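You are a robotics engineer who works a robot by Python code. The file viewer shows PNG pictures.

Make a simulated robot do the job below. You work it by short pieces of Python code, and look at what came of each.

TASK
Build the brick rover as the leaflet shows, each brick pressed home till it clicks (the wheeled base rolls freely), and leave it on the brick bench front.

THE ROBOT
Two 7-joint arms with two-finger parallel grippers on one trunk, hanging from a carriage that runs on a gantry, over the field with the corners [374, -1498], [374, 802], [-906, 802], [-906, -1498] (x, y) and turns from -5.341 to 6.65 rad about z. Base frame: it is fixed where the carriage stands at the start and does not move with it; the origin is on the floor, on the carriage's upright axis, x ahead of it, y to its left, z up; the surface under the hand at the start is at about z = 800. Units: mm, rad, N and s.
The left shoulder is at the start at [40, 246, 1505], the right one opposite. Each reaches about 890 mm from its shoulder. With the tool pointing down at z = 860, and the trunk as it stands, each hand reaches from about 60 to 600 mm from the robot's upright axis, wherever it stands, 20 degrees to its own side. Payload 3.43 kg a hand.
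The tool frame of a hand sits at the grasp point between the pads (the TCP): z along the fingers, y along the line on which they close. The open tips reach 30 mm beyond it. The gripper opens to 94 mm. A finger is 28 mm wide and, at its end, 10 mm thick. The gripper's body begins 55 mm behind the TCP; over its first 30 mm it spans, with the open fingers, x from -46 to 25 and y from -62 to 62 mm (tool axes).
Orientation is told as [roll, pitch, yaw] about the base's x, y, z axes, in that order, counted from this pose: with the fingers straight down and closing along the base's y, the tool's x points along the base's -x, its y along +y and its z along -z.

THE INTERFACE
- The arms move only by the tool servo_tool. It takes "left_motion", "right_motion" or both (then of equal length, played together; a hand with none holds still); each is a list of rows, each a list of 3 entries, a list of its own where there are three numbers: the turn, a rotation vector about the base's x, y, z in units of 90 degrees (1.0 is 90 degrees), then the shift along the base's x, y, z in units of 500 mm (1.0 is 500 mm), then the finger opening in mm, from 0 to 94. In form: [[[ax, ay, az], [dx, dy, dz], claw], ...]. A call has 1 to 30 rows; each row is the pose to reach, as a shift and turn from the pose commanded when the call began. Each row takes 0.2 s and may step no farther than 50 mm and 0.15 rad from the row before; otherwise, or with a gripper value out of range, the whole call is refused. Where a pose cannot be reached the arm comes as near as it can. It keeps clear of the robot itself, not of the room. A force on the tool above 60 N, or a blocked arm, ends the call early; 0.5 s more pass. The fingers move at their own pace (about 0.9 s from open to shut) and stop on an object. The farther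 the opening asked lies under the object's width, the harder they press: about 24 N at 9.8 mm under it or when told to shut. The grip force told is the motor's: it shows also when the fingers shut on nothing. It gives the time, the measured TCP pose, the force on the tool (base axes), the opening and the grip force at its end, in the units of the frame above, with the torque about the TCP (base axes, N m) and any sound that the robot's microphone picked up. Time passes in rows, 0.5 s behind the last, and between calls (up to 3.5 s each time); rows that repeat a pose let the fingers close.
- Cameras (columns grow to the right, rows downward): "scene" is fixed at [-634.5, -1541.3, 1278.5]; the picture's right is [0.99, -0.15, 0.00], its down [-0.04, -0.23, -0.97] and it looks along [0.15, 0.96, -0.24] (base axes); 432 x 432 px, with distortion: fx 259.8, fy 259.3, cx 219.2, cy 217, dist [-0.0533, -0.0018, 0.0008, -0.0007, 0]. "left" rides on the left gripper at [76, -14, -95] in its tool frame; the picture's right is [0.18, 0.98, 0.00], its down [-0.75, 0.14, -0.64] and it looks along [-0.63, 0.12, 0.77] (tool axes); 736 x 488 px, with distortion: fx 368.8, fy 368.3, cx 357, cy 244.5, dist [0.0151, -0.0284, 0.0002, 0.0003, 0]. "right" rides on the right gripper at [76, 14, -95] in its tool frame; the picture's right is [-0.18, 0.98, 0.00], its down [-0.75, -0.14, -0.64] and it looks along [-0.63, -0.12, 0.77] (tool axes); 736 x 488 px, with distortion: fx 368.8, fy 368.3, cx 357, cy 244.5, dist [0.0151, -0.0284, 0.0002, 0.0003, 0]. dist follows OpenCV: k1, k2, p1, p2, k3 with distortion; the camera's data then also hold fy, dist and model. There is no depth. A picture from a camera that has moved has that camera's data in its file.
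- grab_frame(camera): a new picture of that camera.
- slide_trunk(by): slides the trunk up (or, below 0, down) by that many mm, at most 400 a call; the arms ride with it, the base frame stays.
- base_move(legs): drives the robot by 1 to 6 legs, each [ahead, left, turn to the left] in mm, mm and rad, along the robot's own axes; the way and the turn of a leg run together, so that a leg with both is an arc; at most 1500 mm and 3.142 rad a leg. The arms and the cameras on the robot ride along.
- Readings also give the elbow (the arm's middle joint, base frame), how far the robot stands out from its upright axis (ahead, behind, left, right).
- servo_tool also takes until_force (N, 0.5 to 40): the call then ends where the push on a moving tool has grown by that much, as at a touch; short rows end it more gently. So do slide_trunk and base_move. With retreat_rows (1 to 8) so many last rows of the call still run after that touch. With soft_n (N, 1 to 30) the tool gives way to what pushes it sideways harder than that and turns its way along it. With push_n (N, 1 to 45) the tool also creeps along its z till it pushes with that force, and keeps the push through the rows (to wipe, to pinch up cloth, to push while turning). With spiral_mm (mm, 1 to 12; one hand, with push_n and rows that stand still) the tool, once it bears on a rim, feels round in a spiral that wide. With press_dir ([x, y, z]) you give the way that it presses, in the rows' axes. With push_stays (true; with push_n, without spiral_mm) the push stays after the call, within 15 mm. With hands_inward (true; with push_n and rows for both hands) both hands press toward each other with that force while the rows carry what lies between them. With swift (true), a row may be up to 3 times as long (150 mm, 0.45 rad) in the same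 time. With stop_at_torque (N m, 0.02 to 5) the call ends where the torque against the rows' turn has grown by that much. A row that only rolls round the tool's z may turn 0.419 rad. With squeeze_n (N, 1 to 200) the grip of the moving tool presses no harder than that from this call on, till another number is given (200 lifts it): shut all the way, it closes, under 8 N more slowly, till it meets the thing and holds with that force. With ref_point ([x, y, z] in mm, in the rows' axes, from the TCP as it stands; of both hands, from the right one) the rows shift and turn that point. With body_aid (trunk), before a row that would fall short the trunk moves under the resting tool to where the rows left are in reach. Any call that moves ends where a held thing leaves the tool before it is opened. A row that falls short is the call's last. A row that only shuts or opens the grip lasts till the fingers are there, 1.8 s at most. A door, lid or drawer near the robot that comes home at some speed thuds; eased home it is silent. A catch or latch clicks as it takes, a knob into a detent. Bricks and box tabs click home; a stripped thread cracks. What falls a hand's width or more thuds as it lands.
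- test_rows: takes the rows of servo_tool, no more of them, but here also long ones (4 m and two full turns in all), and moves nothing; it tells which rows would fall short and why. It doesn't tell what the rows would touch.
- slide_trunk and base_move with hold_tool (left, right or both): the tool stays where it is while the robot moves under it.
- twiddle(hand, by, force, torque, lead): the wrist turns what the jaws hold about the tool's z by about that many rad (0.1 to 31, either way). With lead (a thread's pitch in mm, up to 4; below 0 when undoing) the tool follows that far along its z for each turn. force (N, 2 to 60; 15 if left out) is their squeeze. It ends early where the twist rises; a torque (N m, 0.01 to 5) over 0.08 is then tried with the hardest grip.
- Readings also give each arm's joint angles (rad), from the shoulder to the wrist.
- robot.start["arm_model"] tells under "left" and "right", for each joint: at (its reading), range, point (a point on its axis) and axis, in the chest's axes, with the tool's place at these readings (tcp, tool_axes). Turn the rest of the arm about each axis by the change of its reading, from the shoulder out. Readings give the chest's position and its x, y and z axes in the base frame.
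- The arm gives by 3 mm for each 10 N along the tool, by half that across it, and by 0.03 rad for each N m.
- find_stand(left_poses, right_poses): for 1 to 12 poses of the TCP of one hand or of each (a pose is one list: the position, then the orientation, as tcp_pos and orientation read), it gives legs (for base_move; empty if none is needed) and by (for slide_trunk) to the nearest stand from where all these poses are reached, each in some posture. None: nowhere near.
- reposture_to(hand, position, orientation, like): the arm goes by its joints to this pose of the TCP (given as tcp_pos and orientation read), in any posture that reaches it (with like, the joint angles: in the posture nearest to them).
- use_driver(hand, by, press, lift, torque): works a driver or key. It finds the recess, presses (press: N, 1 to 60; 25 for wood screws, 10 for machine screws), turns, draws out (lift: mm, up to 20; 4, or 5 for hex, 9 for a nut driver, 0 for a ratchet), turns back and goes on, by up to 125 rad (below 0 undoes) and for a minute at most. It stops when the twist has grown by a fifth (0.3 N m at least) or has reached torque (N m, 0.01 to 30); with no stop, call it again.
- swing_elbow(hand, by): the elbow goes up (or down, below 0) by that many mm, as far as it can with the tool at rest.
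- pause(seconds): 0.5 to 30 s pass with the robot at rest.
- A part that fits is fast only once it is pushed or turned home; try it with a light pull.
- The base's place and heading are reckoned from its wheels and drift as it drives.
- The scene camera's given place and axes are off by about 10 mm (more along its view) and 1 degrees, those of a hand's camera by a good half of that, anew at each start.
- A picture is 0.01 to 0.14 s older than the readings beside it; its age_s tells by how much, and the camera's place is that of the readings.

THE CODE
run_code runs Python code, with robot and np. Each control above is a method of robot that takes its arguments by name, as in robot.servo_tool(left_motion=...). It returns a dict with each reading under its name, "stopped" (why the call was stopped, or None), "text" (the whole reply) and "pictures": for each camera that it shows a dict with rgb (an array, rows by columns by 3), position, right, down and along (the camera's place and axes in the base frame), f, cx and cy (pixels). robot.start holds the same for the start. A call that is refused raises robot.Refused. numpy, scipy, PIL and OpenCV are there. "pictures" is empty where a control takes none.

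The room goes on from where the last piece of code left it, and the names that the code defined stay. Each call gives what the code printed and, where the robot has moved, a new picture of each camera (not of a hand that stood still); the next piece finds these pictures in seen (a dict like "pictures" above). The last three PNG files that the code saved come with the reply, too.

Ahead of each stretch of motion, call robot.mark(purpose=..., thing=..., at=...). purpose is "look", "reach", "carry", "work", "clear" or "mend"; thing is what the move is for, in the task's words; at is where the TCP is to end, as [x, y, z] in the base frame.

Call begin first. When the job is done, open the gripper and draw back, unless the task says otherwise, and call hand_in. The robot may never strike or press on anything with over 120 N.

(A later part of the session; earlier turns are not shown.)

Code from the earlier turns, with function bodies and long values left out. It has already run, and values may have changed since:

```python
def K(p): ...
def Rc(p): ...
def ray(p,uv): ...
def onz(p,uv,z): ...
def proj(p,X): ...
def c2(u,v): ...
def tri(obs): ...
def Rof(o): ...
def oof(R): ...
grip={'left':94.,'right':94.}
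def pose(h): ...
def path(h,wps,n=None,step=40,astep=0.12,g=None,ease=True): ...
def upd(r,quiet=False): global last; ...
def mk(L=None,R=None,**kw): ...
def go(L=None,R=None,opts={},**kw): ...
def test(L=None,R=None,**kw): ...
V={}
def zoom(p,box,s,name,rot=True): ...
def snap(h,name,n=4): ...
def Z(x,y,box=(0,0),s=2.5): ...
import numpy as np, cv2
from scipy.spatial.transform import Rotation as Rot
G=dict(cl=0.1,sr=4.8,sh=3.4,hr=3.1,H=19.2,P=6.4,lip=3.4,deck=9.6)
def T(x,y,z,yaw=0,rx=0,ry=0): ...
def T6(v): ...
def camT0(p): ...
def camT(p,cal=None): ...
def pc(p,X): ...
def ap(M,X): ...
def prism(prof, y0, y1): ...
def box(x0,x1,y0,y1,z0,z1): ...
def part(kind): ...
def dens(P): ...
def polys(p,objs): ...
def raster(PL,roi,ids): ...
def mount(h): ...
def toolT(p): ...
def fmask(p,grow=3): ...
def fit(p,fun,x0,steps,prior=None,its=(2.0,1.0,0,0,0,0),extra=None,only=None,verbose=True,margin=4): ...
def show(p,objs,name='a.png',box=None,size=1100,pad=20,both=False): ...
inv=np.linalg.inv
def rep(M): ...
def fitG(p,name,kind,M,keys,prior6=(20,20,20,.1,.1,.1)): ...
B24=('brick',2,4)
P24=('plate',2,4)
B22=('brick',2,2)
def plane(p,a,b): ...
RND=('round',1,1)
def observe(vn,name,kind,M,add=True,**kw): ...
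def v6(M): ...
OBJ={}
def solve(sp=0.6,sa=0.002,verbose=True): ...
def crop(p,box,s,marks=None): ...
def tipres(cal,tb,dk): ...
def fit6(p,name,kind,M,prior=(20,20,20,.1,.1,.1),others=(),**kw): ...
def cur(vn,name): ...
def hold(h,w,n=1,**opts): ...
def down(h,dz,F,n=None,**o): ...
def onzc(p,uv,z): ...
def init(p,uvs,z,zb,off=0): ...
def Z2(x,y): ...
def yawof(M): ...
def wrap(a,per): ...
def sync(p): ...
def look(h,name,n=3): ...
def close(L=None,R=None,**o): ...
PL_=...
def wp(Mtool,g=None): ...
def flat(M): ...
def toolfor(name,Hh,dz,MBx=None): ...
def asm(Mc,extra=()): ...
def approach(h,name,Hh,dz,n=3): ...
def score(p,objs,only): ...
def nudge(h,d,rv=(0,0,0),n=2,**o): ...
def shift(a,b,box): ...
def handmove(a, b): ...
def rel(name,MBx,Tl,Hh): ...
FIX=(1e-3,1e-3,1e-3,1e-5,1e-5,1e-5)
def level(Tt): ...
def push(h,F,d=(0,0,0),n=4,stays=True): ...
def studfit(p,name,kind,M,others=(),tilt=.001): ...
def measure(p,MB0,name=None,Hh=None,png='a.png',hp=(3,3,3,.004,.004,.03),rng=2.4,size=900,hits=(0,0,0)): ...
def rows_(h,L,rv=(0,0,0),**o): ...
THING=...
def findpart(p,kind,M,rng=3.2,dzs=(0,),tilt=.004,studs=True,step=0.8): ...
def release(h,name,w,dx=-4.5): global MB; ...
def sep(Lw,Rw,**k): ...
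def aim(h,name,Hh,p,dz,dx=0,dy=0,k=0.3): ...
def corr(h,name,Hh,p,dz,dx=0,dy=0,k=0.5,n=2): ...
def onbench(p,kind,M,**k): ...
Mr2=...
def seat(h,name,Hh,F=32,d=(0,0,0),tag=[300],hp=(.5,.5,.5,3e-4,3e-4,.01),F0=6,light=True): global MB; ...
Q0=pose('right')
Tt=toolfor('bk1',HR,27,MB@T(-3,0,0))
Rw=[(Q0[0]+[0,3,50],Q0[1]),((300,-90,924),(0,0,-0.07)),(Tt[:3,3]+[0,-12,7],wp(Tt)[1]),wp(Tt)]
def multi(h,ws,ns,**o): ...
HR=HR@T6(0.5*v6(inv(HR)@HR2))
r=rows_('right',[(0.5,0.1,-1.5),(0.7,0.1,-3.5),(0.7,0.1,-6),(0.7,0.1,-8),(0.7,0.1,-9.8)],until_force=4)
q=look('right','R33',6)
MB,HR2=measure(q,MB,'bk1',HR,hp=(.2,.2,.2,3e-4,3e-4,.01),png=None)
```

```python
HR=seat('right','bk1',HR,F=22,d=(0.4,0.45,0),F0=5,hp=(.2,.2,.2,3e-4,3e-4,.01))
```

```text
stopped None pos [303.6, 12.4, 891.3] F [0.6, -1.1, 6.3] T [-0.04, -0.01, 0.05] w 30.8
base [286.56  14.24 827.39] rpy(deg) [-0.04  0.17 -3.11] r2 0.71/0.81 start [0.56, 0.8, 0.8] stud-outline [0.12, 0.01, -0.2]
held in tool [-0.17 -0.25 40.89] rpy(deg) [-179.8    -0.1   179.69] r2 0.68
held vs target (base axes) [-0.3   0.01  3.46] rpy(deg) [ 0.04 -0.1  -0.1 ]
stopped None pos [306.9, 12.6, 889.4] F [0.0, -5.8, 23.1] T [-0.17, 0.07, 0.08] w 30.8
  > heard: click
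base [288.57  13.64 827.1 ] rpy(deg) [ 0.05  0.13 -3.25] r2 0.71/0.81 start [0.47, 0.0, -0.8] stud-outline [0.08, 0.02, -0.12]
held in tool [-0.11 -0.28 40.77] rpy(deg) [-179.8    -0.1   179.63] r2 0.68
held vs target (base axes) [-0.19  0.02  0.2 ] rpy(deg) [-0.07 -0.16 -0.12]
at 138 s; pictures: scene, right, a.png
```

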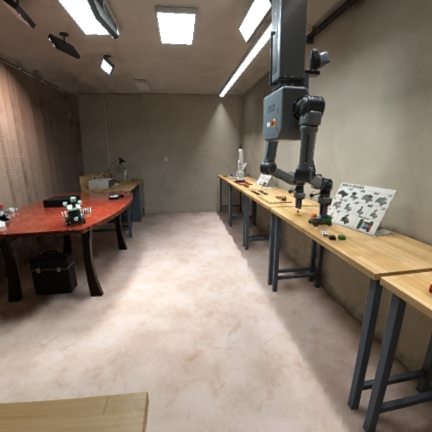

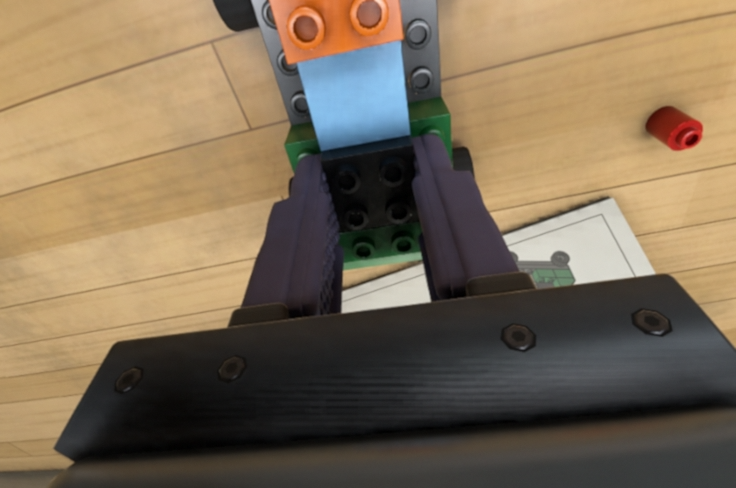

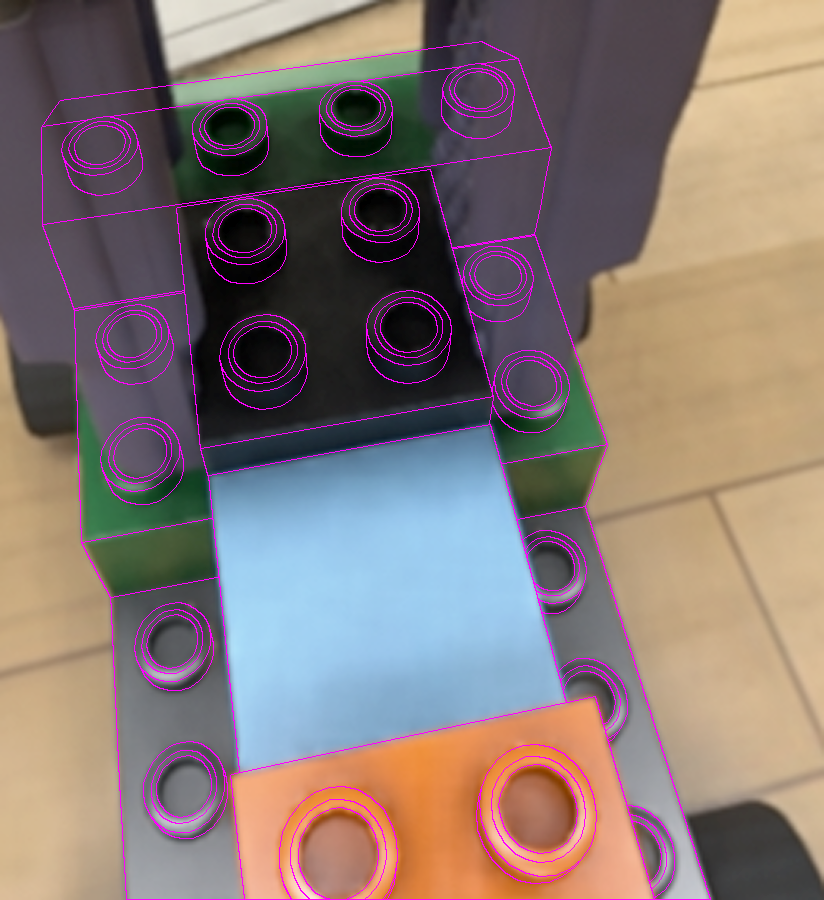

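```python
release('right','bk1',42,dx=-3)
Mk=OBJ['black1'];yk=yawof(Mk)
Q0=pose('right')
Rw=[(Q0[0]+[0,0,30],Q0[1],42),((262,-130,918),(0,0,-0.13),42),((Mk[0,3]+2,Mk[1,3]+6,888),(0,0,yk),42),((Mk[0,3],Mk[1,3],866),(0,0,yk),42)]
test(None,Rw,step=28)
robot.mark(purpose="reach",thing=THING['bk2'],at=[Mk[0,3],Mk[1,3],834])
r=go(None,Rw,step=28)
if not r['stopped']:
    q=look('right','R34',6);Mf,Mk=onbench(q,B22,Mk)
    Mwh=findpart(q,B24,T(201.2,-202.1,796,np.radians(-19.5)),tilt=1e-3,rng=4)
    show(q,[('g',B22,inv(camT(q))@Mk),('w',B24,inv(camT(q))@Mwh)],'b.png',size=1000)
    print('white corners in black frame',ap(inv(Mk)@Mwh,[(-16,-32,0),(16,-32,0)]))
```

```text
stopped None pos [302.2, 12.9, 888.5] F [0.2, -0.6, 1.7] T [-0.04, 0.0, 0.01] w 30.8
t 139.7 stopped None
  left [295.5, 372.5, 865.5] [-0.003, 0.003, 0.003] F [-0.4, -0.3, 0.0] T [-0.01, -0.02, 0.0] w 33.0 0.0
  right [301.1, 11.8, 887.9] [-0.003, 0.0, -0.063] F [0.4, -0.6, 0.8] T [-0.01, 0.04, -0.01] w 41.7 0.1
  > right joints allow a turn about the tool's z of: [0.873, -6.283]
base [286.    13.   827.95] rpy(deg) [ 0.03  0.1  -3.24] r2 0.71/0.82 start [0.66, 0.8, -0.8] stud-outline [0.04, 0.04, -0.09]
every row is in reach
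t 143.4 stopped None
  left [295.4, 372.5, 865.4] [-0.001, 0.003, 0.003] F [0.0, 1.1, 0.2] T [-0.02, -0.01, 0.0] w 33.0 0.0
  right [206.0, -275.7, 866.4] [-0.001, 0.004, -0.223] F [-0.4, -0.4, -0.2] T [0.01, 0.02, -0.03] w 41.7 0.1
  > right joints allow a turn about the tool's z of: [0.175, -5.061]
found [ 205.43 -278.13  794.78] rpy(deg) [  0.     0.01 -13.05] start [0.66, 0.8, -0.8, 0.0] r2 0.90/0.90 stud-outline [0.0, 0.0, 0.0]
 outline [-0.53 -1.67 70.39] rpy(deg) [ 179.94    0.3  -179.73] 
 studs   [ 0.21 -1.62 68.86] rpy(deg) [ 179.94    0.3  -179.73]
found [ 201.57 -201.24  796.51] rpy(deg) [  0.22   0.07 -19.52] start [0.66, -0.0, 0.8, 0.0] r2 0.88/0.93 stud-outline [0.05, -0.04, 0.03]
white corners in black frame [[-39.9  44.    0.1]
 [ -8.1  40.4   0. ]]
at 143 s; pictures: scene, right, b.png
```

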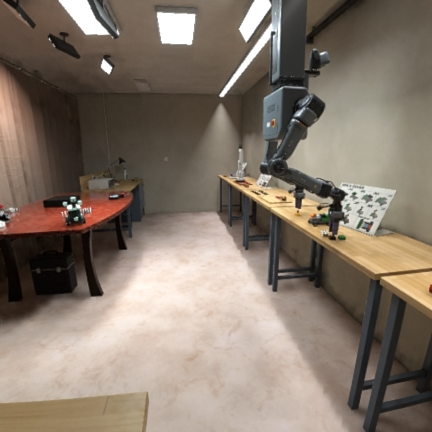

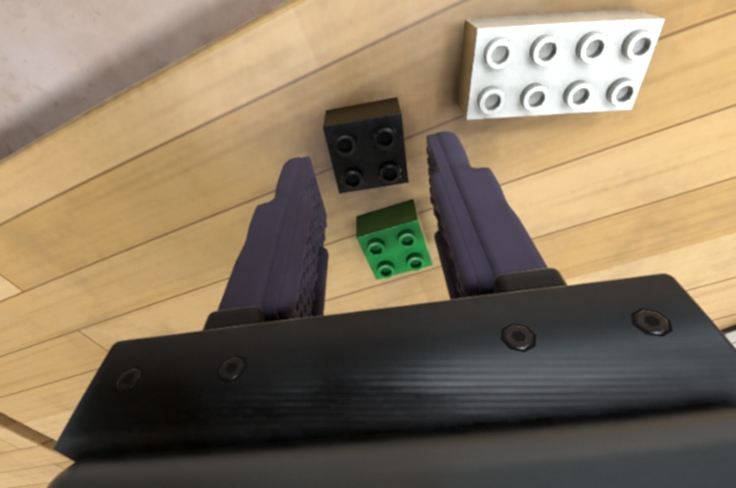

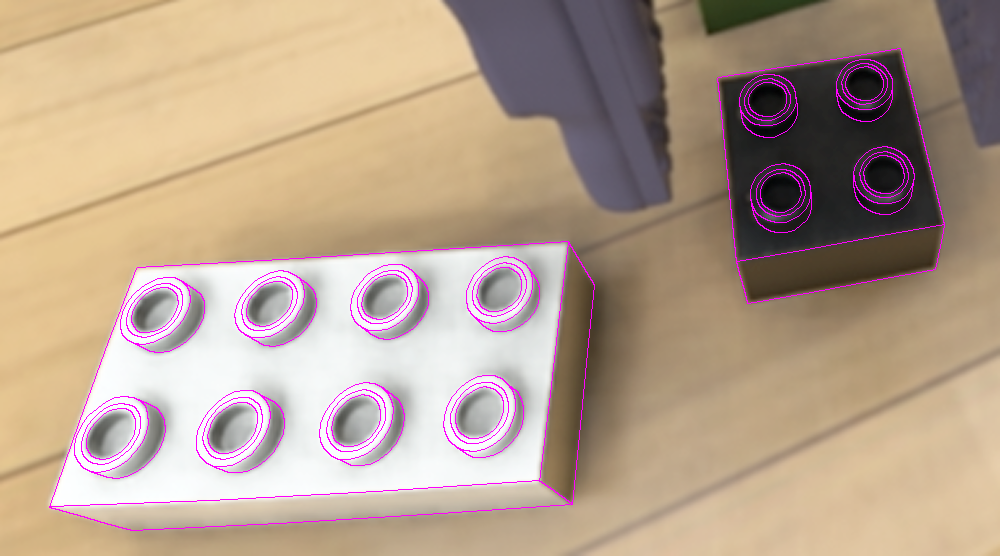

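```python
r=go(None,[((Mk[0,3],Mk[1,3],796.2+38.5),(0,0,yawof(Mk)),40)],step=15)
r=close(R=10)
q=look('right','R35',6);Mf,Mk2=onbench(q,B22,Mk);HR=inv(toolT(q))@Mk2
def padalign(Hh,roll=-179.8):
    e=Rot.from_matrix(Hh[:3,:3]).as_euler('xyz');return T(*Hh[:3,3],e[2],np.radians(roll),e[1])
HR=padalign(HR)
Q0=pose('right')
Tt=toolfor('bk2',HR,12)
Rw=[(Q0[0]+[3,0,52],Q0[1]),((280,-110,928),(0,0,-0.1)),(Tt[:3,3]+[0,-14,9],wp(Tt)[1]),wp(Tt)]
t=robot.test_rows(**mk(None,Rw,step=28))['text'];print(t)
if t.startswith('every') and r['right_grip_width']>28:
    robot.mark(purpose="carry",thing=THING['bk2'],at=Tt[:3,3].tolist())
    r=go(None,Rw,step=28)
    if not r['stopped']:
        q=look('right','R36',6);MB,HR2=measure(q,MB,'bk2',HR,hp=(.3,.3,.3,3e-4,3e-4,.01))
```

```text
t 144.7 stopped None
  left [295.4, 372.4, 865.3] [-0.003, 0.003, 0.003] F [-0.7, 0.2, -0.5] T [0.0, 0.04, -0.04] w 33.0 0.0
  right [203.5, -277.3, 835.5] [-0.001, -0.002, -0.231] F [0.4, -0.6, 0.3] T [0.01, -0.02, -0.03] w 40.6 0.0
  > right joints allow a turn about the tool's z of: [0.175, -5.585]
t 145.3 stopped None
  left [295.5, 372.4, 865.3] [-0.003, 0.003, 0.003] F [0.1, -0.7, 0.2] T [0.0, -0.03, -0.01] w 33.0 0.1
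  right [203.5, -277.3, 835.6] [-0.001, -0.002, -0.231] F [-0.9, 0.1, 0.0] T [0.01, -0.02, 0.0] w 30.9 23.9
  > right joints allow a turn about the tool's z of: [0.175, -5.585]
found [ 205.28 -278.21  794.29] rpy(deg) [ -0.     0.   -12.95] start [0.55, -0.8, -0.0, 0.0] r2 0.83/0.83 stud-outline [0.0, 0.0, 0.0]
 outline [-1.87 -0.38 40.43] rpy(deg) [179.97  -0.17 179.66] 
 studs   [-0.62 -0.25 38.54] rpy(deg) [179.97  -0.17 179.62]
every row is in reach
t 149.2 stopped None
  left [295.4, 372.4, 865.3] [-0.003, 0.003, 0.003] F [1.4, 0.0, 0.8] T [0.01, 0.01, 0.0] w 33.0 0.0
  right [300.7, 14.1, 918.7] [-0.009, 0.003, -0.067] F [0.8, -0.5, 0.6] T [-0.02, 0.0, -0.02] w 30.9 23.9
  > right joints allow a turn about the tool's z of: [1.396, -6.283]
base [284.93  13.38 827.74] rpy(deg) [ 0.03  0.21 -3.26] r2 0.73/0.79 start [0.55, -0.8, 0.0] stud-outline [0.05, 0.07, -0.06]
held in tool [-0.96 -0.19 39.13] rpy(deg) [-179.8    -0.18  179.61] r2 0.91
held vs target (base axes) [-0.39  0.79 12.96] rpy(deg) [-0.41  0.18 -0.21]
at 149 s; pictures: scene, right, a.png
```

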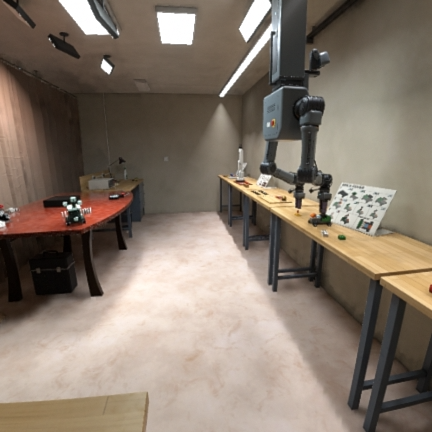

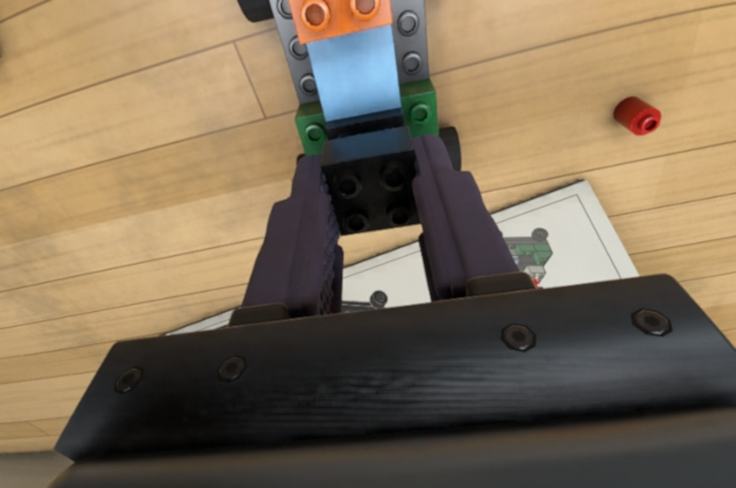

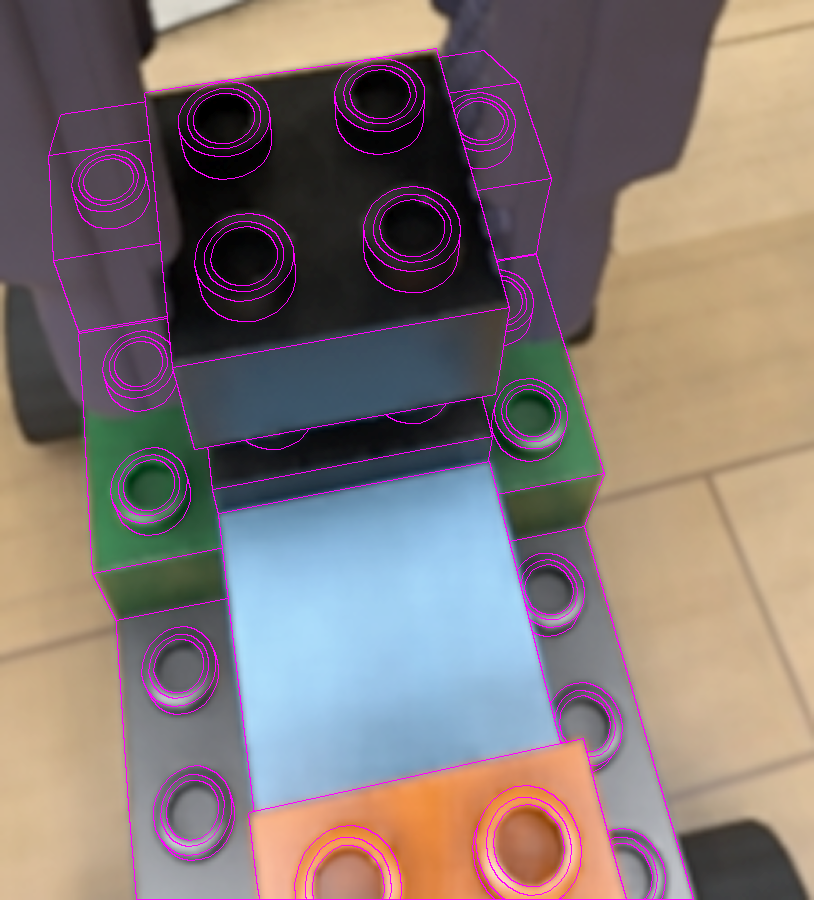

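```python
HR=HR2
corr('right','bk2',HR,q,5.4,dx=0.0,k=0.7,n=4)
q=look('right','R37',6);MB,HR2=measure(q,MB,'bk2',HR,hp=(.2,.2,.2,3e-4,3e-4,.01),png=None)
```

```text
None [-0.5, 0.8, -0.4]
base [286.06  13.78 827.7 ] rpy(deg) [ 0.01  0.22 -3.19] r2 0.75/0.78 start [0.56, 1.6, 0.8] stud-outline [0.08, 0.03, -0.4]
held in tool [-0.95 -0.2  39.07] rpy(deg) [-179.8    -0.18  179.72] r2 0.84
held vs target (base axes) [ 0.69 -1.51  5.68] rpy(deg) [-0.05 -0.2   0.02]
at 150 s; pictures: scene, right
```

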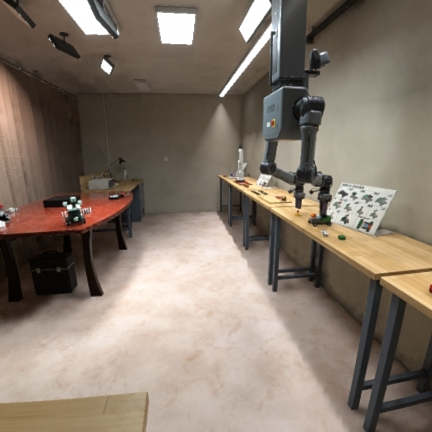

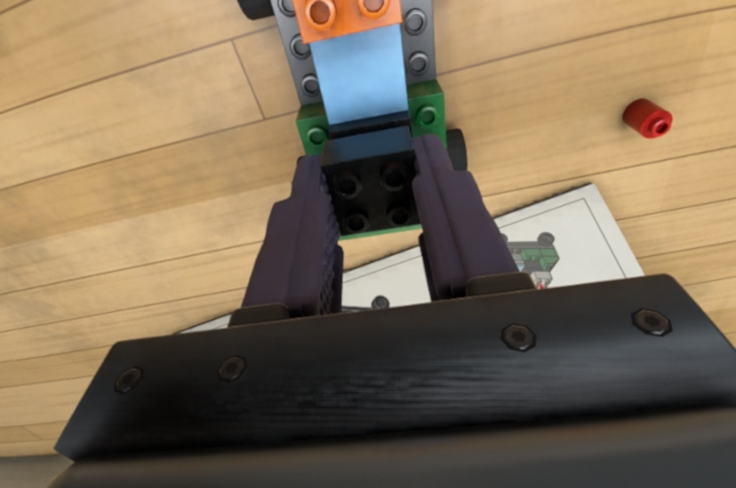

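```python
r=rows_('right',[(-0.25,0.7,-0.15),(-0.5,1.35,-0.3)])
q=look('right','R38',6);MB,HR2=measure(q,MB,'bk2',HR,hp=(.2,.2,.2,3e-4,3e-4,.01),png=None)
E=rel('bk2',MB,toolT(q),HR2)
if np.abs(E[:2,3]).max()<0.7:
    HR=seat('right','bk2',HR2,F=22,d=(-0.8*E[0,3],-0.8*E[1,3],0),F0=5,hp=(.2,.2,.2,3e-4,3e-4,.01))
```

```text
None [300.2, 12.3, 909.4] [-0.1, 0.5, 0.2]
base [285.47  13.49 828.87] rpy(deg) [ 0.09  0.13 -3.31] r2 0.73/0.79 start [0.55, 0.0, 0.0] stud-outline [0.06, -0.0, -0.3]
held in tool [-0.95 -0.2  39.06] rpy(deg) [-179.8    -0.18  179.71] r2 0.83
held vs target (base axes) [-0.5   0.54  4.47] rpy(deg) [-0.08 -0.18  0.08]
stopped None pos [301.8, 12.6, 908.7] F [0.5, -0.8, 5.2] T [0.01, 0.02, 0.01] w 30.9
base [288.27  13.97 827.82] rpy(deg) [-0.04  0.07 -2.94] r2 0.74/0.80 start [0.58, 2.4, 0.8] stud-outline [0.03, 0.06, -0.12]
held in tool [-0.9 -0.2 39. ] rpy(deg) [-179.8    -0.18  179.68] r2 0.83
held vs target (base axes) [-0.05  0.09  3.38] rpy(deg) [-0.01 -0.27 -0.19]
stopped None pos [304.5, 12.3, 906.4] F [0.3, -3.4, 22.7] T [-0.06, 0.13, 0.0] w 30.9
  > heard: click
base [289.05  13.57 827.47] rpy(deg) [ 0.12  0.16 -3.06] r2 0.72/0.80 start [0.59, -1.6, 0.0] stud-outline [0.07, 0.04, -0.3]
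held in tool [-0.92 -0.22 38.9 ] rpy(deg) [-179.8    -0.18  179.83] r2 0.74
held vs target (base axes) [-0.09  0.14  0.42] rpy(deg) [ 0.06 -0.3  -0.31]
at 153 s; pictures: scene, right, a.png
```

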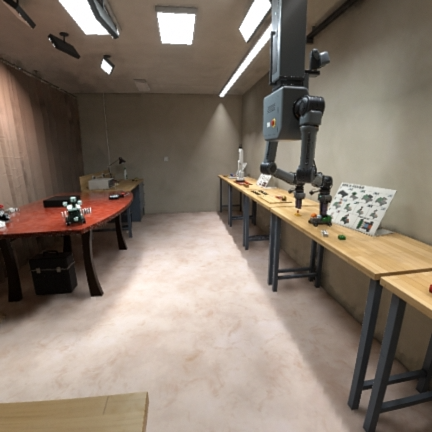

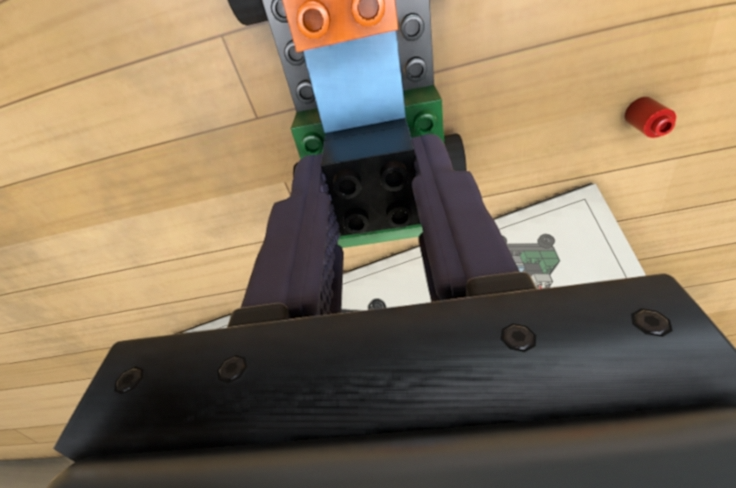

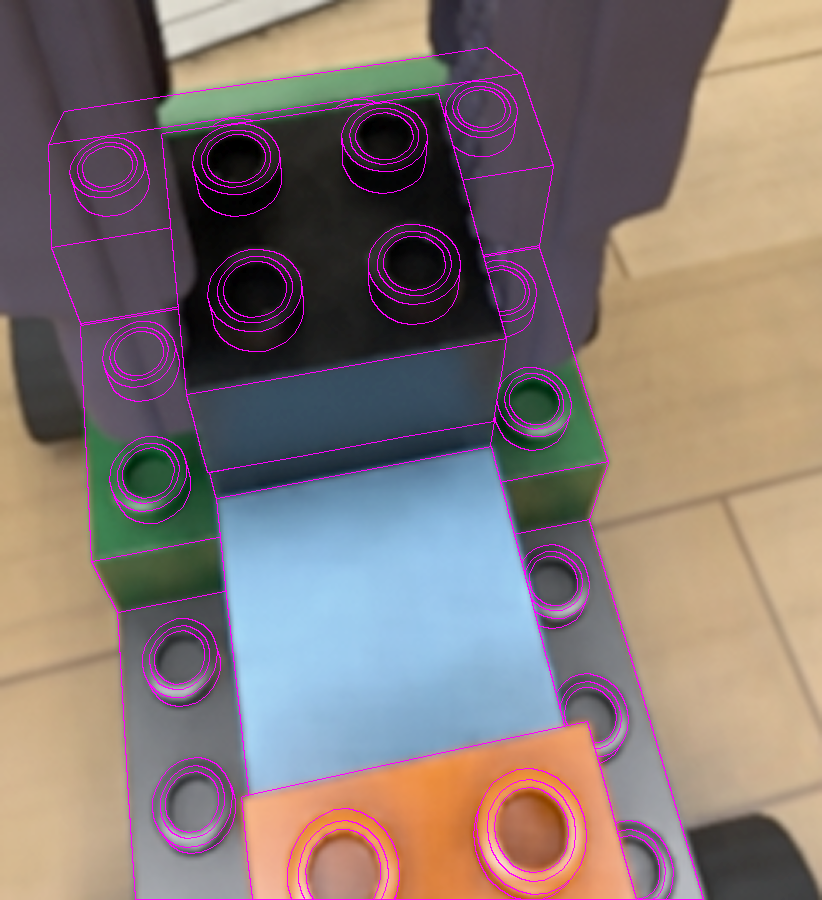

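```python
release('right','bk2',44,dx=-3)
yw=yawof(Mwh)
Q0=pose('right')
Rw=[(Q0[0]+[0,0,24],Q0[1],44),((268,-90,928),(0,0,-0.17),62),((Mwh[0,3]+3,Mwh[1,3]+6,890),(0,0,yw),78),((Mwh[0,3],Mwh[1,3],865),(0,0,yw),78)]
t=robot.test_rows(**mk(None,Rw,step=28))['text'];print(t)
if t.startswith('every'):
    robot.mark(purpose="reach",thing=THING['white'],at=[Mwh[0,3],Mwh[1,3],833])
    r=go(None,Rw,step=28)
    if not r['stopped']:
        q=look('right','R39');Mf,Mwh=onbench(q,B24,Mwh);show(q,[('w',B24,inv(camT(q))@Mwh)],'b.png',size=600)
        p=look('left','L36');Mr2,_=onbench(p,RND,Mr2,rng=1.6)
        My=findpart(p,P24,OBJ['yel'],tilt=3e-4,rng=2.4);print('bench in tool',rep(inv(toolT(p))@My))
```

```text
stopped None pos [302.3, 12.8, 906.2] F [0.0, -0.1, -0.4] T [0.07, -0.05, 0.03] w 30.9
t 155.0 stopped None
  left [295.1, 372.1, 866.9] [-0.003, 0.003, 0.003] F [-0.4, 0.5, 0.7] T [0.02, 0.01, 0.02] w 33.0 0.1
  right [300.6, 11.5, 905.7] [-0.001, -0.002, -0.061] F [-0.5, -0.2, 0.8] T [0.0, -0.01, 0.0] w 43.6 0.0
  > right joints allow a turn about the tool's z of: [1.222, -6.283]
base [287.1   13.13 827.01] rpy(deg) [ 0.06  0.2  -3.02] r2 0.73/0.80 start [0.59, 0.8, -0.8] stud-outline [0.06, 0.04, -0.21]
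every row is in reach
t 158.1 stopped None
  left [295.1, 372.1, 866.8] [-0.001, 0.003, 0.003] F [1.4, 0.6, -0.8] T [0.0, 0.02, 0.0] w 33.0 0.1
  right [200.8, -201.8, 865.8] [0.002, -0.001, -0.34] F [-0.1, 0.6, -0.7] T [0.03, -0.01, 0.01] w 78.0 0.0
  > right joints allow a turn about the tool's z of: [0.524, -6.109]
found [ 201.95 -200.81  795.62] rpy(deg) [ -0.    -0.01 -19.48] start [0.75, -0.0, 0.8, 0.0] r2 0.82/0.82 stud-outline [0.0, 0.0, 0.0]
 outline [-0.49  0.   69.48] rpy(deg) [ 179.8    -0.17 -179.97] 
 studs   [-0.41  0.02 69.15] rpy(deg) [ 179.8    -0.17 -179.92]
found [296.08 371.26 794.71] rpy(deg) [ 0.    0.   -0.18] start [0.6, -0.8, -1.6, 0.0] r2 0.75/0.75 stud-outline [0.0, 0.0, 0.0]
 outline [-2.51  0.12 71.13] rpy(deg) [-179.94    0.03 -179.67]
found [257.42 289.46 797.33] rpy(deg) [-0.03  0.    1.33] start [0.75, 0.0, -1.6, 0.0] r2 0.86/0.88 stud-outline [-0.09, 0.15, 0.35]
bench in tool [ 36.37 -81.58  68.62] rpy(deg) [-179.97    0.03  178.83]
at 158 s; pictures: scene, right, b.png
```

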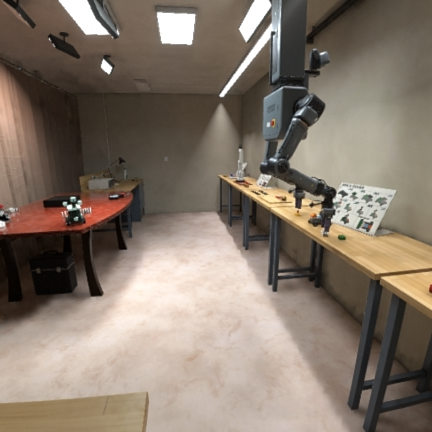

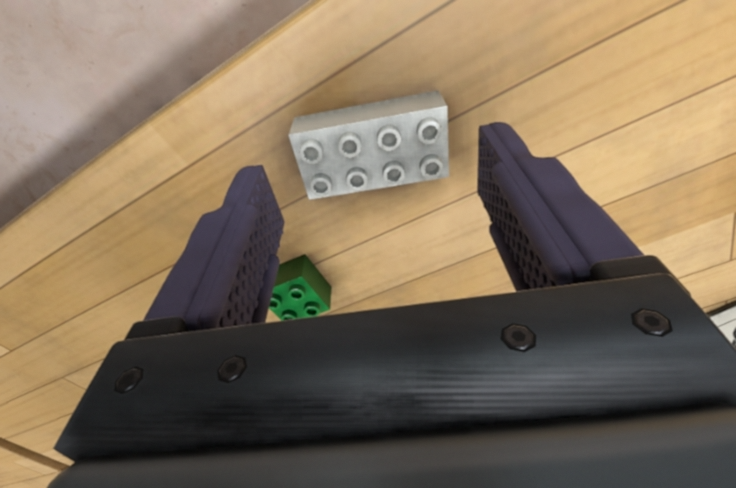

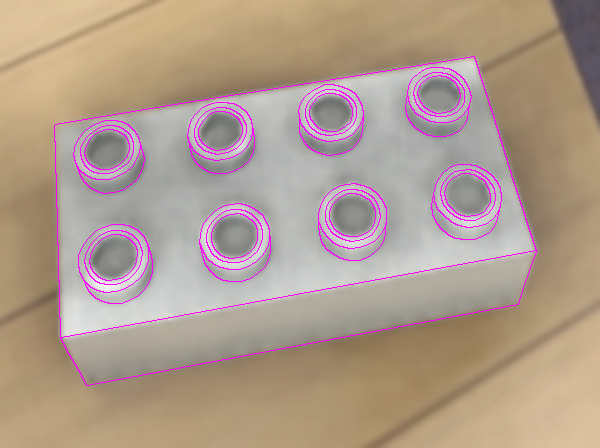

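```python
def fitz(p,kind,M,keys=(),others=(),its=(1,0,0,0)):
    C=inv(camT(p));g0=dict(G)
    def f(x):
        for k,v in zip(keys,x[2:]): G[k]=g0[k]+v
        return list(others)+[('o',kind,C@M@T(x[0],x[1],0))]
    try: x=fit(p,f,np.zeros(2+len(keys)),[.2,.2]+[.15]*len(keys),prior=[5,5]+[.5]*len(keys),its=its,verbose=False,only=['o'])
    finally: G.update(g0)
    print('fitz',np.round(x,2).tolist(),'r2 %.2f'%fit.r2);return M@T(x[0],x[1],0)
Mr2=fitz(p,RND,T(295.2,371.2,796.7),keys=('cl',));print(rep(inv(toolT(p))@Mr2))
robot.mark(purpose="reach",thing="white 2x4 brick and red round brick",at=[Mwh[0,3],Mwh[1,3],833])
r=go([((Mr2[0,3],Mr2[1,3],796.7+40.5),(0,0,0),26)],[((Mwh[0,3],Mwh[1,3],Mwh[2,3]+36.5),(0,0,yawof(Mwh)),74)],step=15)
if not r['stopped']:
    r=close(L=0,R=40)
    q=look('right','R40');Mf,Mwh2=onbench(q,B24,Mwh);HR=padalign(inv(toolT(q))@Mwh2)
    p=look('left','L37',5);My=findpart(p,P24,My,tilt=3e-4,rng=2.4);print('bench in tool',rep(inv(toolT(p))@My))
    Mx=findpart(p,RND,Mr2,tilt=3e-4);print(rep(inv(toolT(p))@Mx));show(p,[('w',RND,inv(camT(p))@Mx)],'b.png',size=600,both=True)
```

```text
fitz [-0.19, -0.16, 0.12] r2 0.75
[-1.44 -0.1  69.14] rpy(deg) [-179.94    0.03 -179.84]
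t 159.7 stopped None
  left [295.8, 372.8, 837.5] [-0.003, -0.005, 0.003] F [-1.0, -0.1, 0.2] T [0.01, 0.02, 0.02] w 30.1 0.0
  right [202.0, -200.7, 833.8] [-0.005, 0.007, -0.338] F [-0.4, -0.4, -0.7] T [0.04, -0.01, -0.01] w 74.1 0.1
  > left joints allow a turn about the tool's z of: [4.712, -1.047]
  > right joints allow a turn about the tool's z of: [0.349, -6.109]
t 160.5 stopped None
  left [295.6, 372.8, 837.4] [-0.003, -0.005, 0.003] F [0.0, 0.9, 0.2] T [0.01, 0.0, -0.03] w 14.6 23.6
  right [201.9, -200.8, 833.7] [-0.005, 0.007, -0.338] F [-0.1, -0.7, 0.0] T [0.0, -0.03, 0.0] w 63.1 23.9
  > left joints allow a turn about the tool's z of: [4.712, -1.047]
  > right joints allow a turn about the tool's z of: [0.349, -6.109]
found [ 200.83 -201.05  795.66] rpy(deg) [  0.    -0.02 -19.34] start [0.61, -0.8, -0.8, 0.0] r2 0.68/0.68 stud-outline [0.0, 0.0, 0.0]
 outline [ 0.15 -0.32 37.31] rpy(deg) [-179.81    0.23  179.86] 
 studs   [ 0.22 -0.31 37.05] rpy(deg) [-179.81    0.24  179.87]
found [258.13 290.38 796.58] rpy(deg) [-0.06  0.03  1.33] start [0.56, 0.8, 1.6, 0.0] r2 0.83/0.86 stud-outline [-0.02, 0.05, 0.08]
bench in tool [ 37.26 -81.4   40.32] rpy(deg) [-179.89   -0.34  178.9 ]
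found [296.59 372.47 794.86] rpy(deg) [-0.  0.  0.] start [0.5, 0.8, 0.8, 0.0] r2 0.59/0.59 stud-outline [0.0, 0.0, 0.0]
[-1.51  0.55 42.02] rpy(deg) [-179.84   -0.31 -179.78]
at 161 s; pictures: scene, right, left, b.png
```

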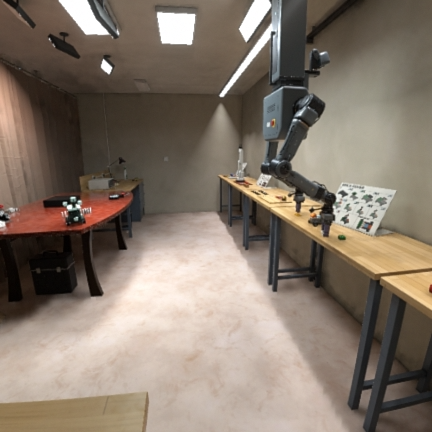

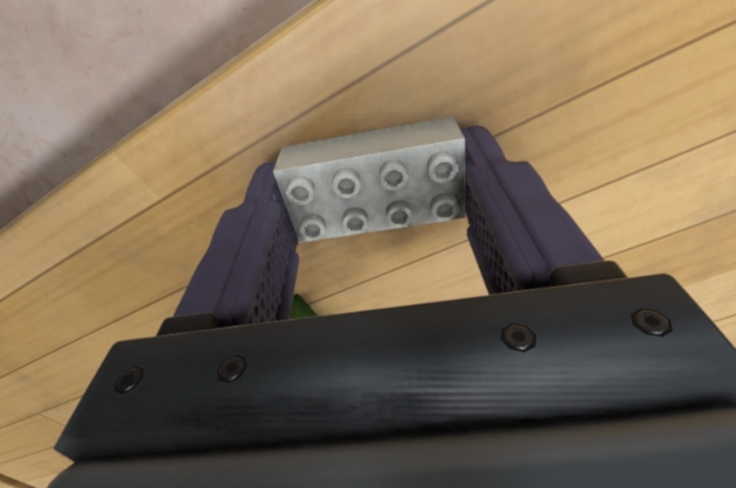

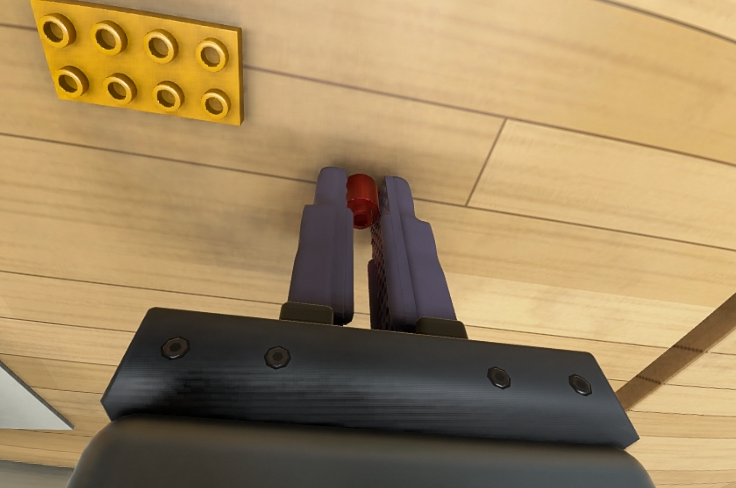

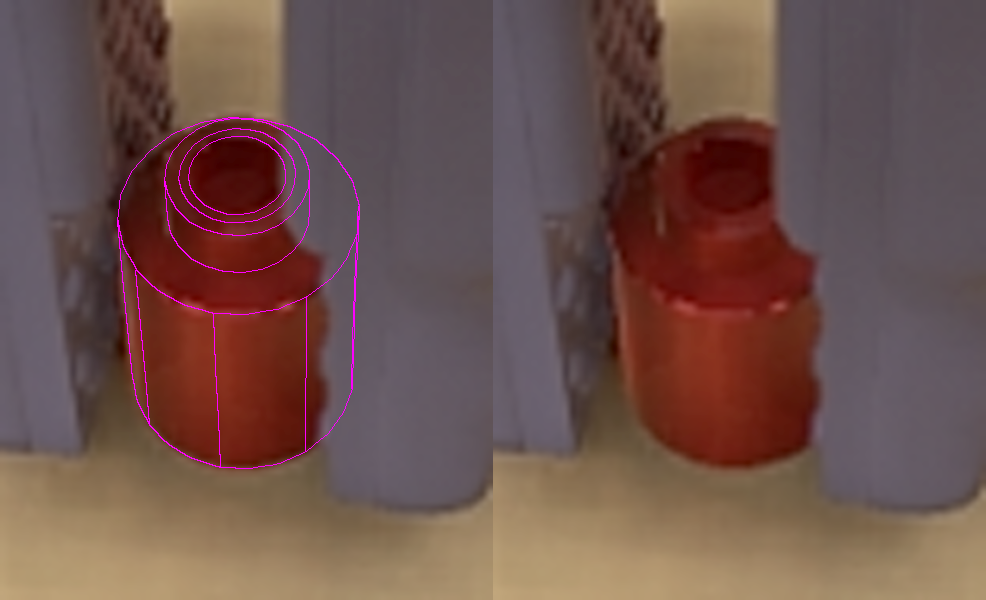

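```python
Mx=fitz(p,RND,T(295.7,372.3,My[2,3]),keys=('cl',));HL=inv(toolT(p))@Mx;print(rep(HL))
HL=T(HL[0,3],0.36,HL[2,3],np.pi,np.pi,np.radians(-0.3));print(rep(HL))
P0=pose('left');Q0=pose('right')
Tt=toolfor('white',HR,12)
Rw=[(Q0[0]+[3,0,58],Q0[1]),((282,-105,943),(0,0,-0.12)),(Tt[:3,3]+[0,-14,8],wp(Tt)[1]),wp(Tt)]
Lw=[(P0[0]+[0,-3,50],P0[1]),((295,250,950),(0,0,-0.04))]
if sep(Lw,Rw,step=28):
    robot.mark(purpose="carry",thing=THING['white'],at=Tt[:3,3].tolist())
    r=go(Lw,Rw,step=28)
    if not r['stopped']:
        q=look('right','R41',4);MB,HR2=measure(q,MB,'white',HR,hp=(.3,.3,.3,3e-4,3e-4,.01))
```

```text
fitz [-0.33, -0.09, 0.29] r2 0.60
[-0.3   0.29 40.29] rpy(deg) [-179.84   -0.31 -179.78]
[-0.3   0.36 40.29] rpy(deg) [180.   -0.3 180. ]
gap 238 rows 15 every row is in reach
t 164.0 stopped None
  left [296.3, 250.1, 950.5] [-0.001, 0.0, -0.041] F [-0.5, -0.3, 0.3] T [0.03, 0.01, 0.02] w 14.6 24.4
  right [301.9, 13.0, 936.1] [-0.003, 0.007, -0.062] F [0.8, 0.6, -0.7] T [0.01, 0.03, 0.02] w 63.1 23.2
  > left joints allow a turn about the tool's z of: [4.014, -4.189]
  > right joints allow a turn about the tool's z of: [2.094, -5.236]
base [286.06  13.12 827.72] rpy(deg) [-0.01  0.23 -3.03] r2 0.78/0.71 start [0.74, -0.8, 0.0] stud-outline [0.0, 0.08, 0.15]
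held in tool [-0.07 -0.36 37.38] rpy(deg) [-179.8     0.23  179.83] r2 0.68
held vs target (base axes) [ 0.03 -0.63 12.91] rpy(deg) [-0.16 -0.12 -0.3 ]
at 164 s; pictures: scene, right, left, a.png
```

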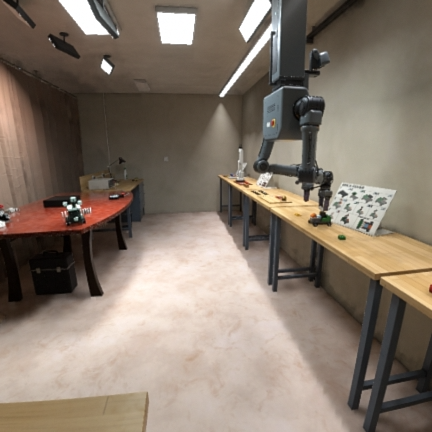

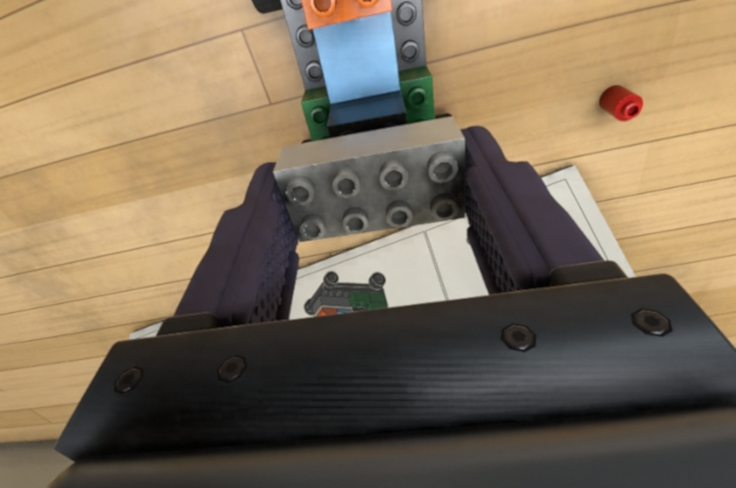

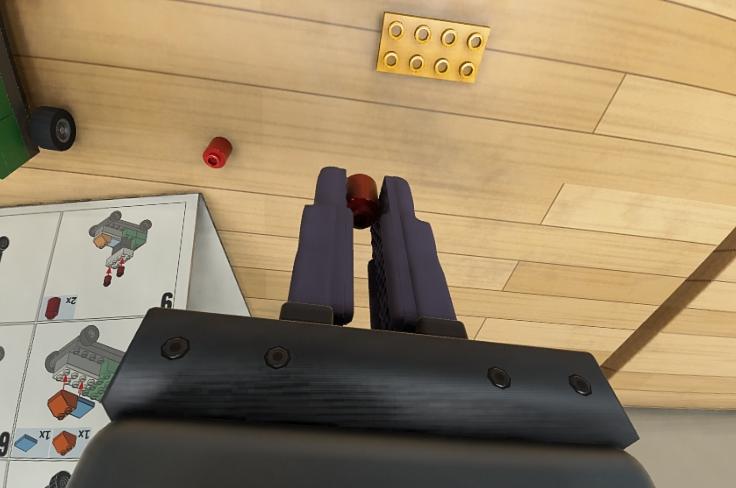

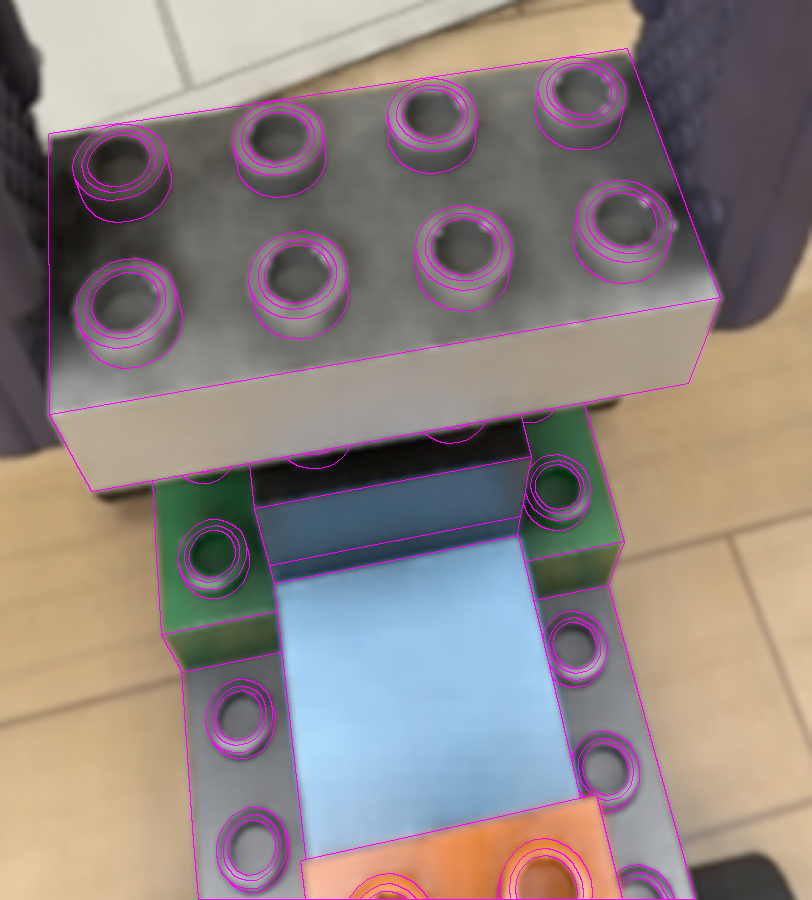

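```python
HR=HR@T6(0.5*v6(inv(HR)@HR2))
corr('right','white',HR,q,5.5,dx=0.0,k=0.3,n=4)
q=look('right','R42',4);MB,HR2=measure(q,MB,'white',HR,hp=(.2,.2,.2,3e-4,3e-4,.01),png=None)
E=rel('white',MB,toolT(q),HR2)
if np.abs(E[:2,3]).max()<0.7:
    HR=seat('right','white',HR2,F=22,d=(-0.8*E[0,3],-0.8*E[1,3],0),F0=5,hp=(.2,.2,.2,3e-4,3e-4,.01))
```

```text
None [-0.5, -0.2, -0.1]
base [286.42  14.88 828.83] rpy(deg) [-0.15  0.25 -3.09] r2 0.79/0.72 start [0.73, 0.8, 1.6] stud-outline [0.12, 0.0, -0.29]
held in tool [-0.07 -0.33 37.39] rpy(deg) [-179.8     0.23  179.81] r2 0.76
held vs target (base axes) [ 0.69 -0.17  5.79] rpy(deg) [-0.04 -0.05  0.28]
stopped None pos [304.8, 12.7, 928.0] F [-0.3, 0.3, 3.3] T [0.02, 0.0, -0.05] w 63.1
base [287.22  13.36 827.48] rpy(deg) [-0.07  0.1  -3.08] r2 0.77/0.73 start [0.7, 0.8, -1.6] stud-outline [0.04, 0.02, 0.04]
held in tool [-0.09 -0.33 37.4 ] rpy(deg) [-179.8     0.23  179.86] r2 0.76
held vs target (base axes) [ 0.29 -0.05  3.42] rpy(deg) [ 0.04 -0.12  0.14]
stopped None pos [305.4, 12.9, 923.2] F [-0.1, -3.4, 22.3] T [-0.14, 0.06, 0.0] w 63.1
  > heard: click
base [291.11  13.92 827.37] rpy(deg) [ 0.02  0.15 -3.  ] r2 0.76/0.73 start [0.74, 1.6, 0.8] stud-outline [0.02, 0.06, -0.01]
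held in tool [-0.15 -0.37 37.42] rpy(deg) [-179.8     0.22  179.89] r2 0.75
held vs target (base axes) [ 0.31 -0.05  0.3 ] rpy(deg) [-0.06 -0.28  0.01]
at 167 s; pictures: scene, right, a.png
```

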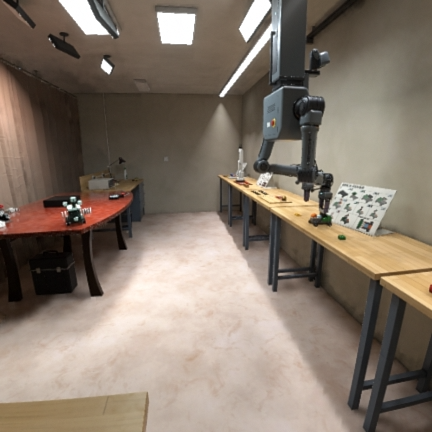

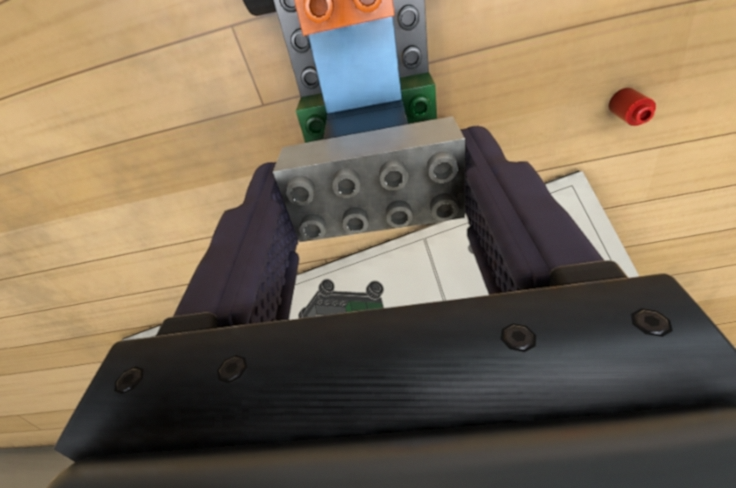

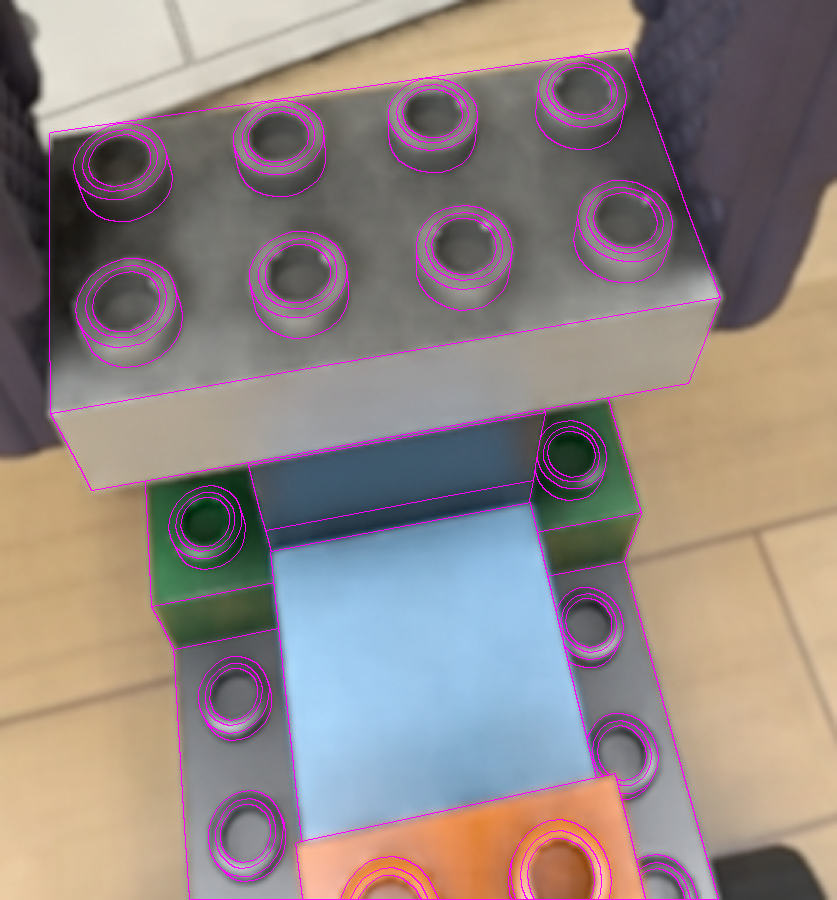

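```python
release('right','white',76,dx=-3)
p=look('left','L38',4);print('red moved in grip',shift(V['L37']['rgb'],p['rgb'],(352,178,376,226)))
PL_['red1']=(RND,T(8,-24,76.8));PL_['red2']=(RND,T(8,24,76.8))
P0=pose('left');Q0=pose('right')
Tt=toolfor('red1',HL,12)
Rw=[(Q0[0]+[0,0,34],Q0[1],76),((305,-120,960),(0,0,-0.06),76),((305,-280,960),(0,0,-0.06),76)]
Lw=[((296,235,956),(0,0,-0.04)),((295,80,968),(0,0,-0.05)),(Tt[:3,3]+[0,12,7],wp(Tt)[1]),wp(Tt)]
print(wp(Tt))
if sep(Lw,Rw,step=28):
    robot.mark(purpose="carry",thing=THING['red1'],at=Tt[:3,3].tolist())
    r=go(Lw,Rw,step=28)
    if not r['stopped']:
        p=look('left','L39',4);MB,_=measure(p,MB,'red1',HL,hp=FIX)
```

```text
stopped None pos [304.0, 13.6, 922.9] F [0.2, -0.4, 2.8] T [0.01, -0.05, -0.01] w 63.1
t 169.2 stopped None
  left [297.2, 249.4, 951.1] [-0.003, -0.001, -0.043] F [-0.7, -0.2, -0.1] T [0.0, 0.01, 0.03] w 14.6 24.2
  right [303.8, 14.3, 922.2] [-0.004, 0.006, -0.051] F [1.1, 0.1, -0.3] T [0.01, 0.01, 0.01] w 76.0 0.0
  > right joints allow a turn about the tool's z of: [1.571, -6.283]
base [286.21  13.49 828.11] rpy(deg) [ 0.04  0.45 -2.98] r2 0.68/0.76 start [0.55, -0.8, -0.8] stud-outline [-0.02, 0.03, 0.23]
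red moved in grip (array([-1. , -0.6], dtype=float32), 0.812)
(array([292.4, -11.2, 957.4]), array([ 0. , -0. , -0.1]))
gap 199 rows 16 every row is in reach
t 172.8 stopped None
  left [295.0, -10.4, 959.3] [-0.004, 0.001, -0.05] F [0.2, -0.2, -0.9] T [0.0, 0.01, -0.02] w 14.6 23.9
  right [306.8, -280.9, 960.9] [0.003, 0.001, -0.058] F [0.6, -0.6, -0.5] T [-0.03, 0.01, 0.04] w 76.0 0.0
  > left joints allow a turn about the tool's z of: [4.887, -3.316]
  > right joints allow a turn about the tool's z of: [4.014, -3.84]
Traceback (most recent call last):
  File "code91", line 14, in <module>
    p=look('left','L39',4);MB,_=measure(p,MB,'red1',HL,hp=FIX)
                                ~~~~~~~^^^^^^^^^^^^^^^^^^^^^^^
  File "code50", line 11, in measure
    if name: Mh=fitH(hits)
                ~~~~^^^^^^
  File "code50", line 9, in fitH
    try: return fit6(p,'held',kind,Mh,prior=hp,others=[L[i] for i in order if L[i][0]!='held'],its=its,verbose=False,margin=2 if STUD[0] else 4)
                ~~~~^^^^^^^^^^^^^^^^^^^^^^^^^^^^^^^^^^^^^^^^^^^^^^^^^^^^^^^^^^^^^^^^^^^^^^^^^^^^^^^^^^^^^^^^^^^^^^^^^^^^^^^^^^^^^^^^^^^^^^^^^^^^
  File "code21", line 20, in fit6
    x=fit(p,lambda x:list(others)+[(name,kind,Mc@T6(B@x))],np.zeros(6),st,prior=pr,only=[name],**kw)
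ValueError: could not broadcast input array from shape (275,3) into shape (256,3)
at 173 s; pictures: scene, right, left
```

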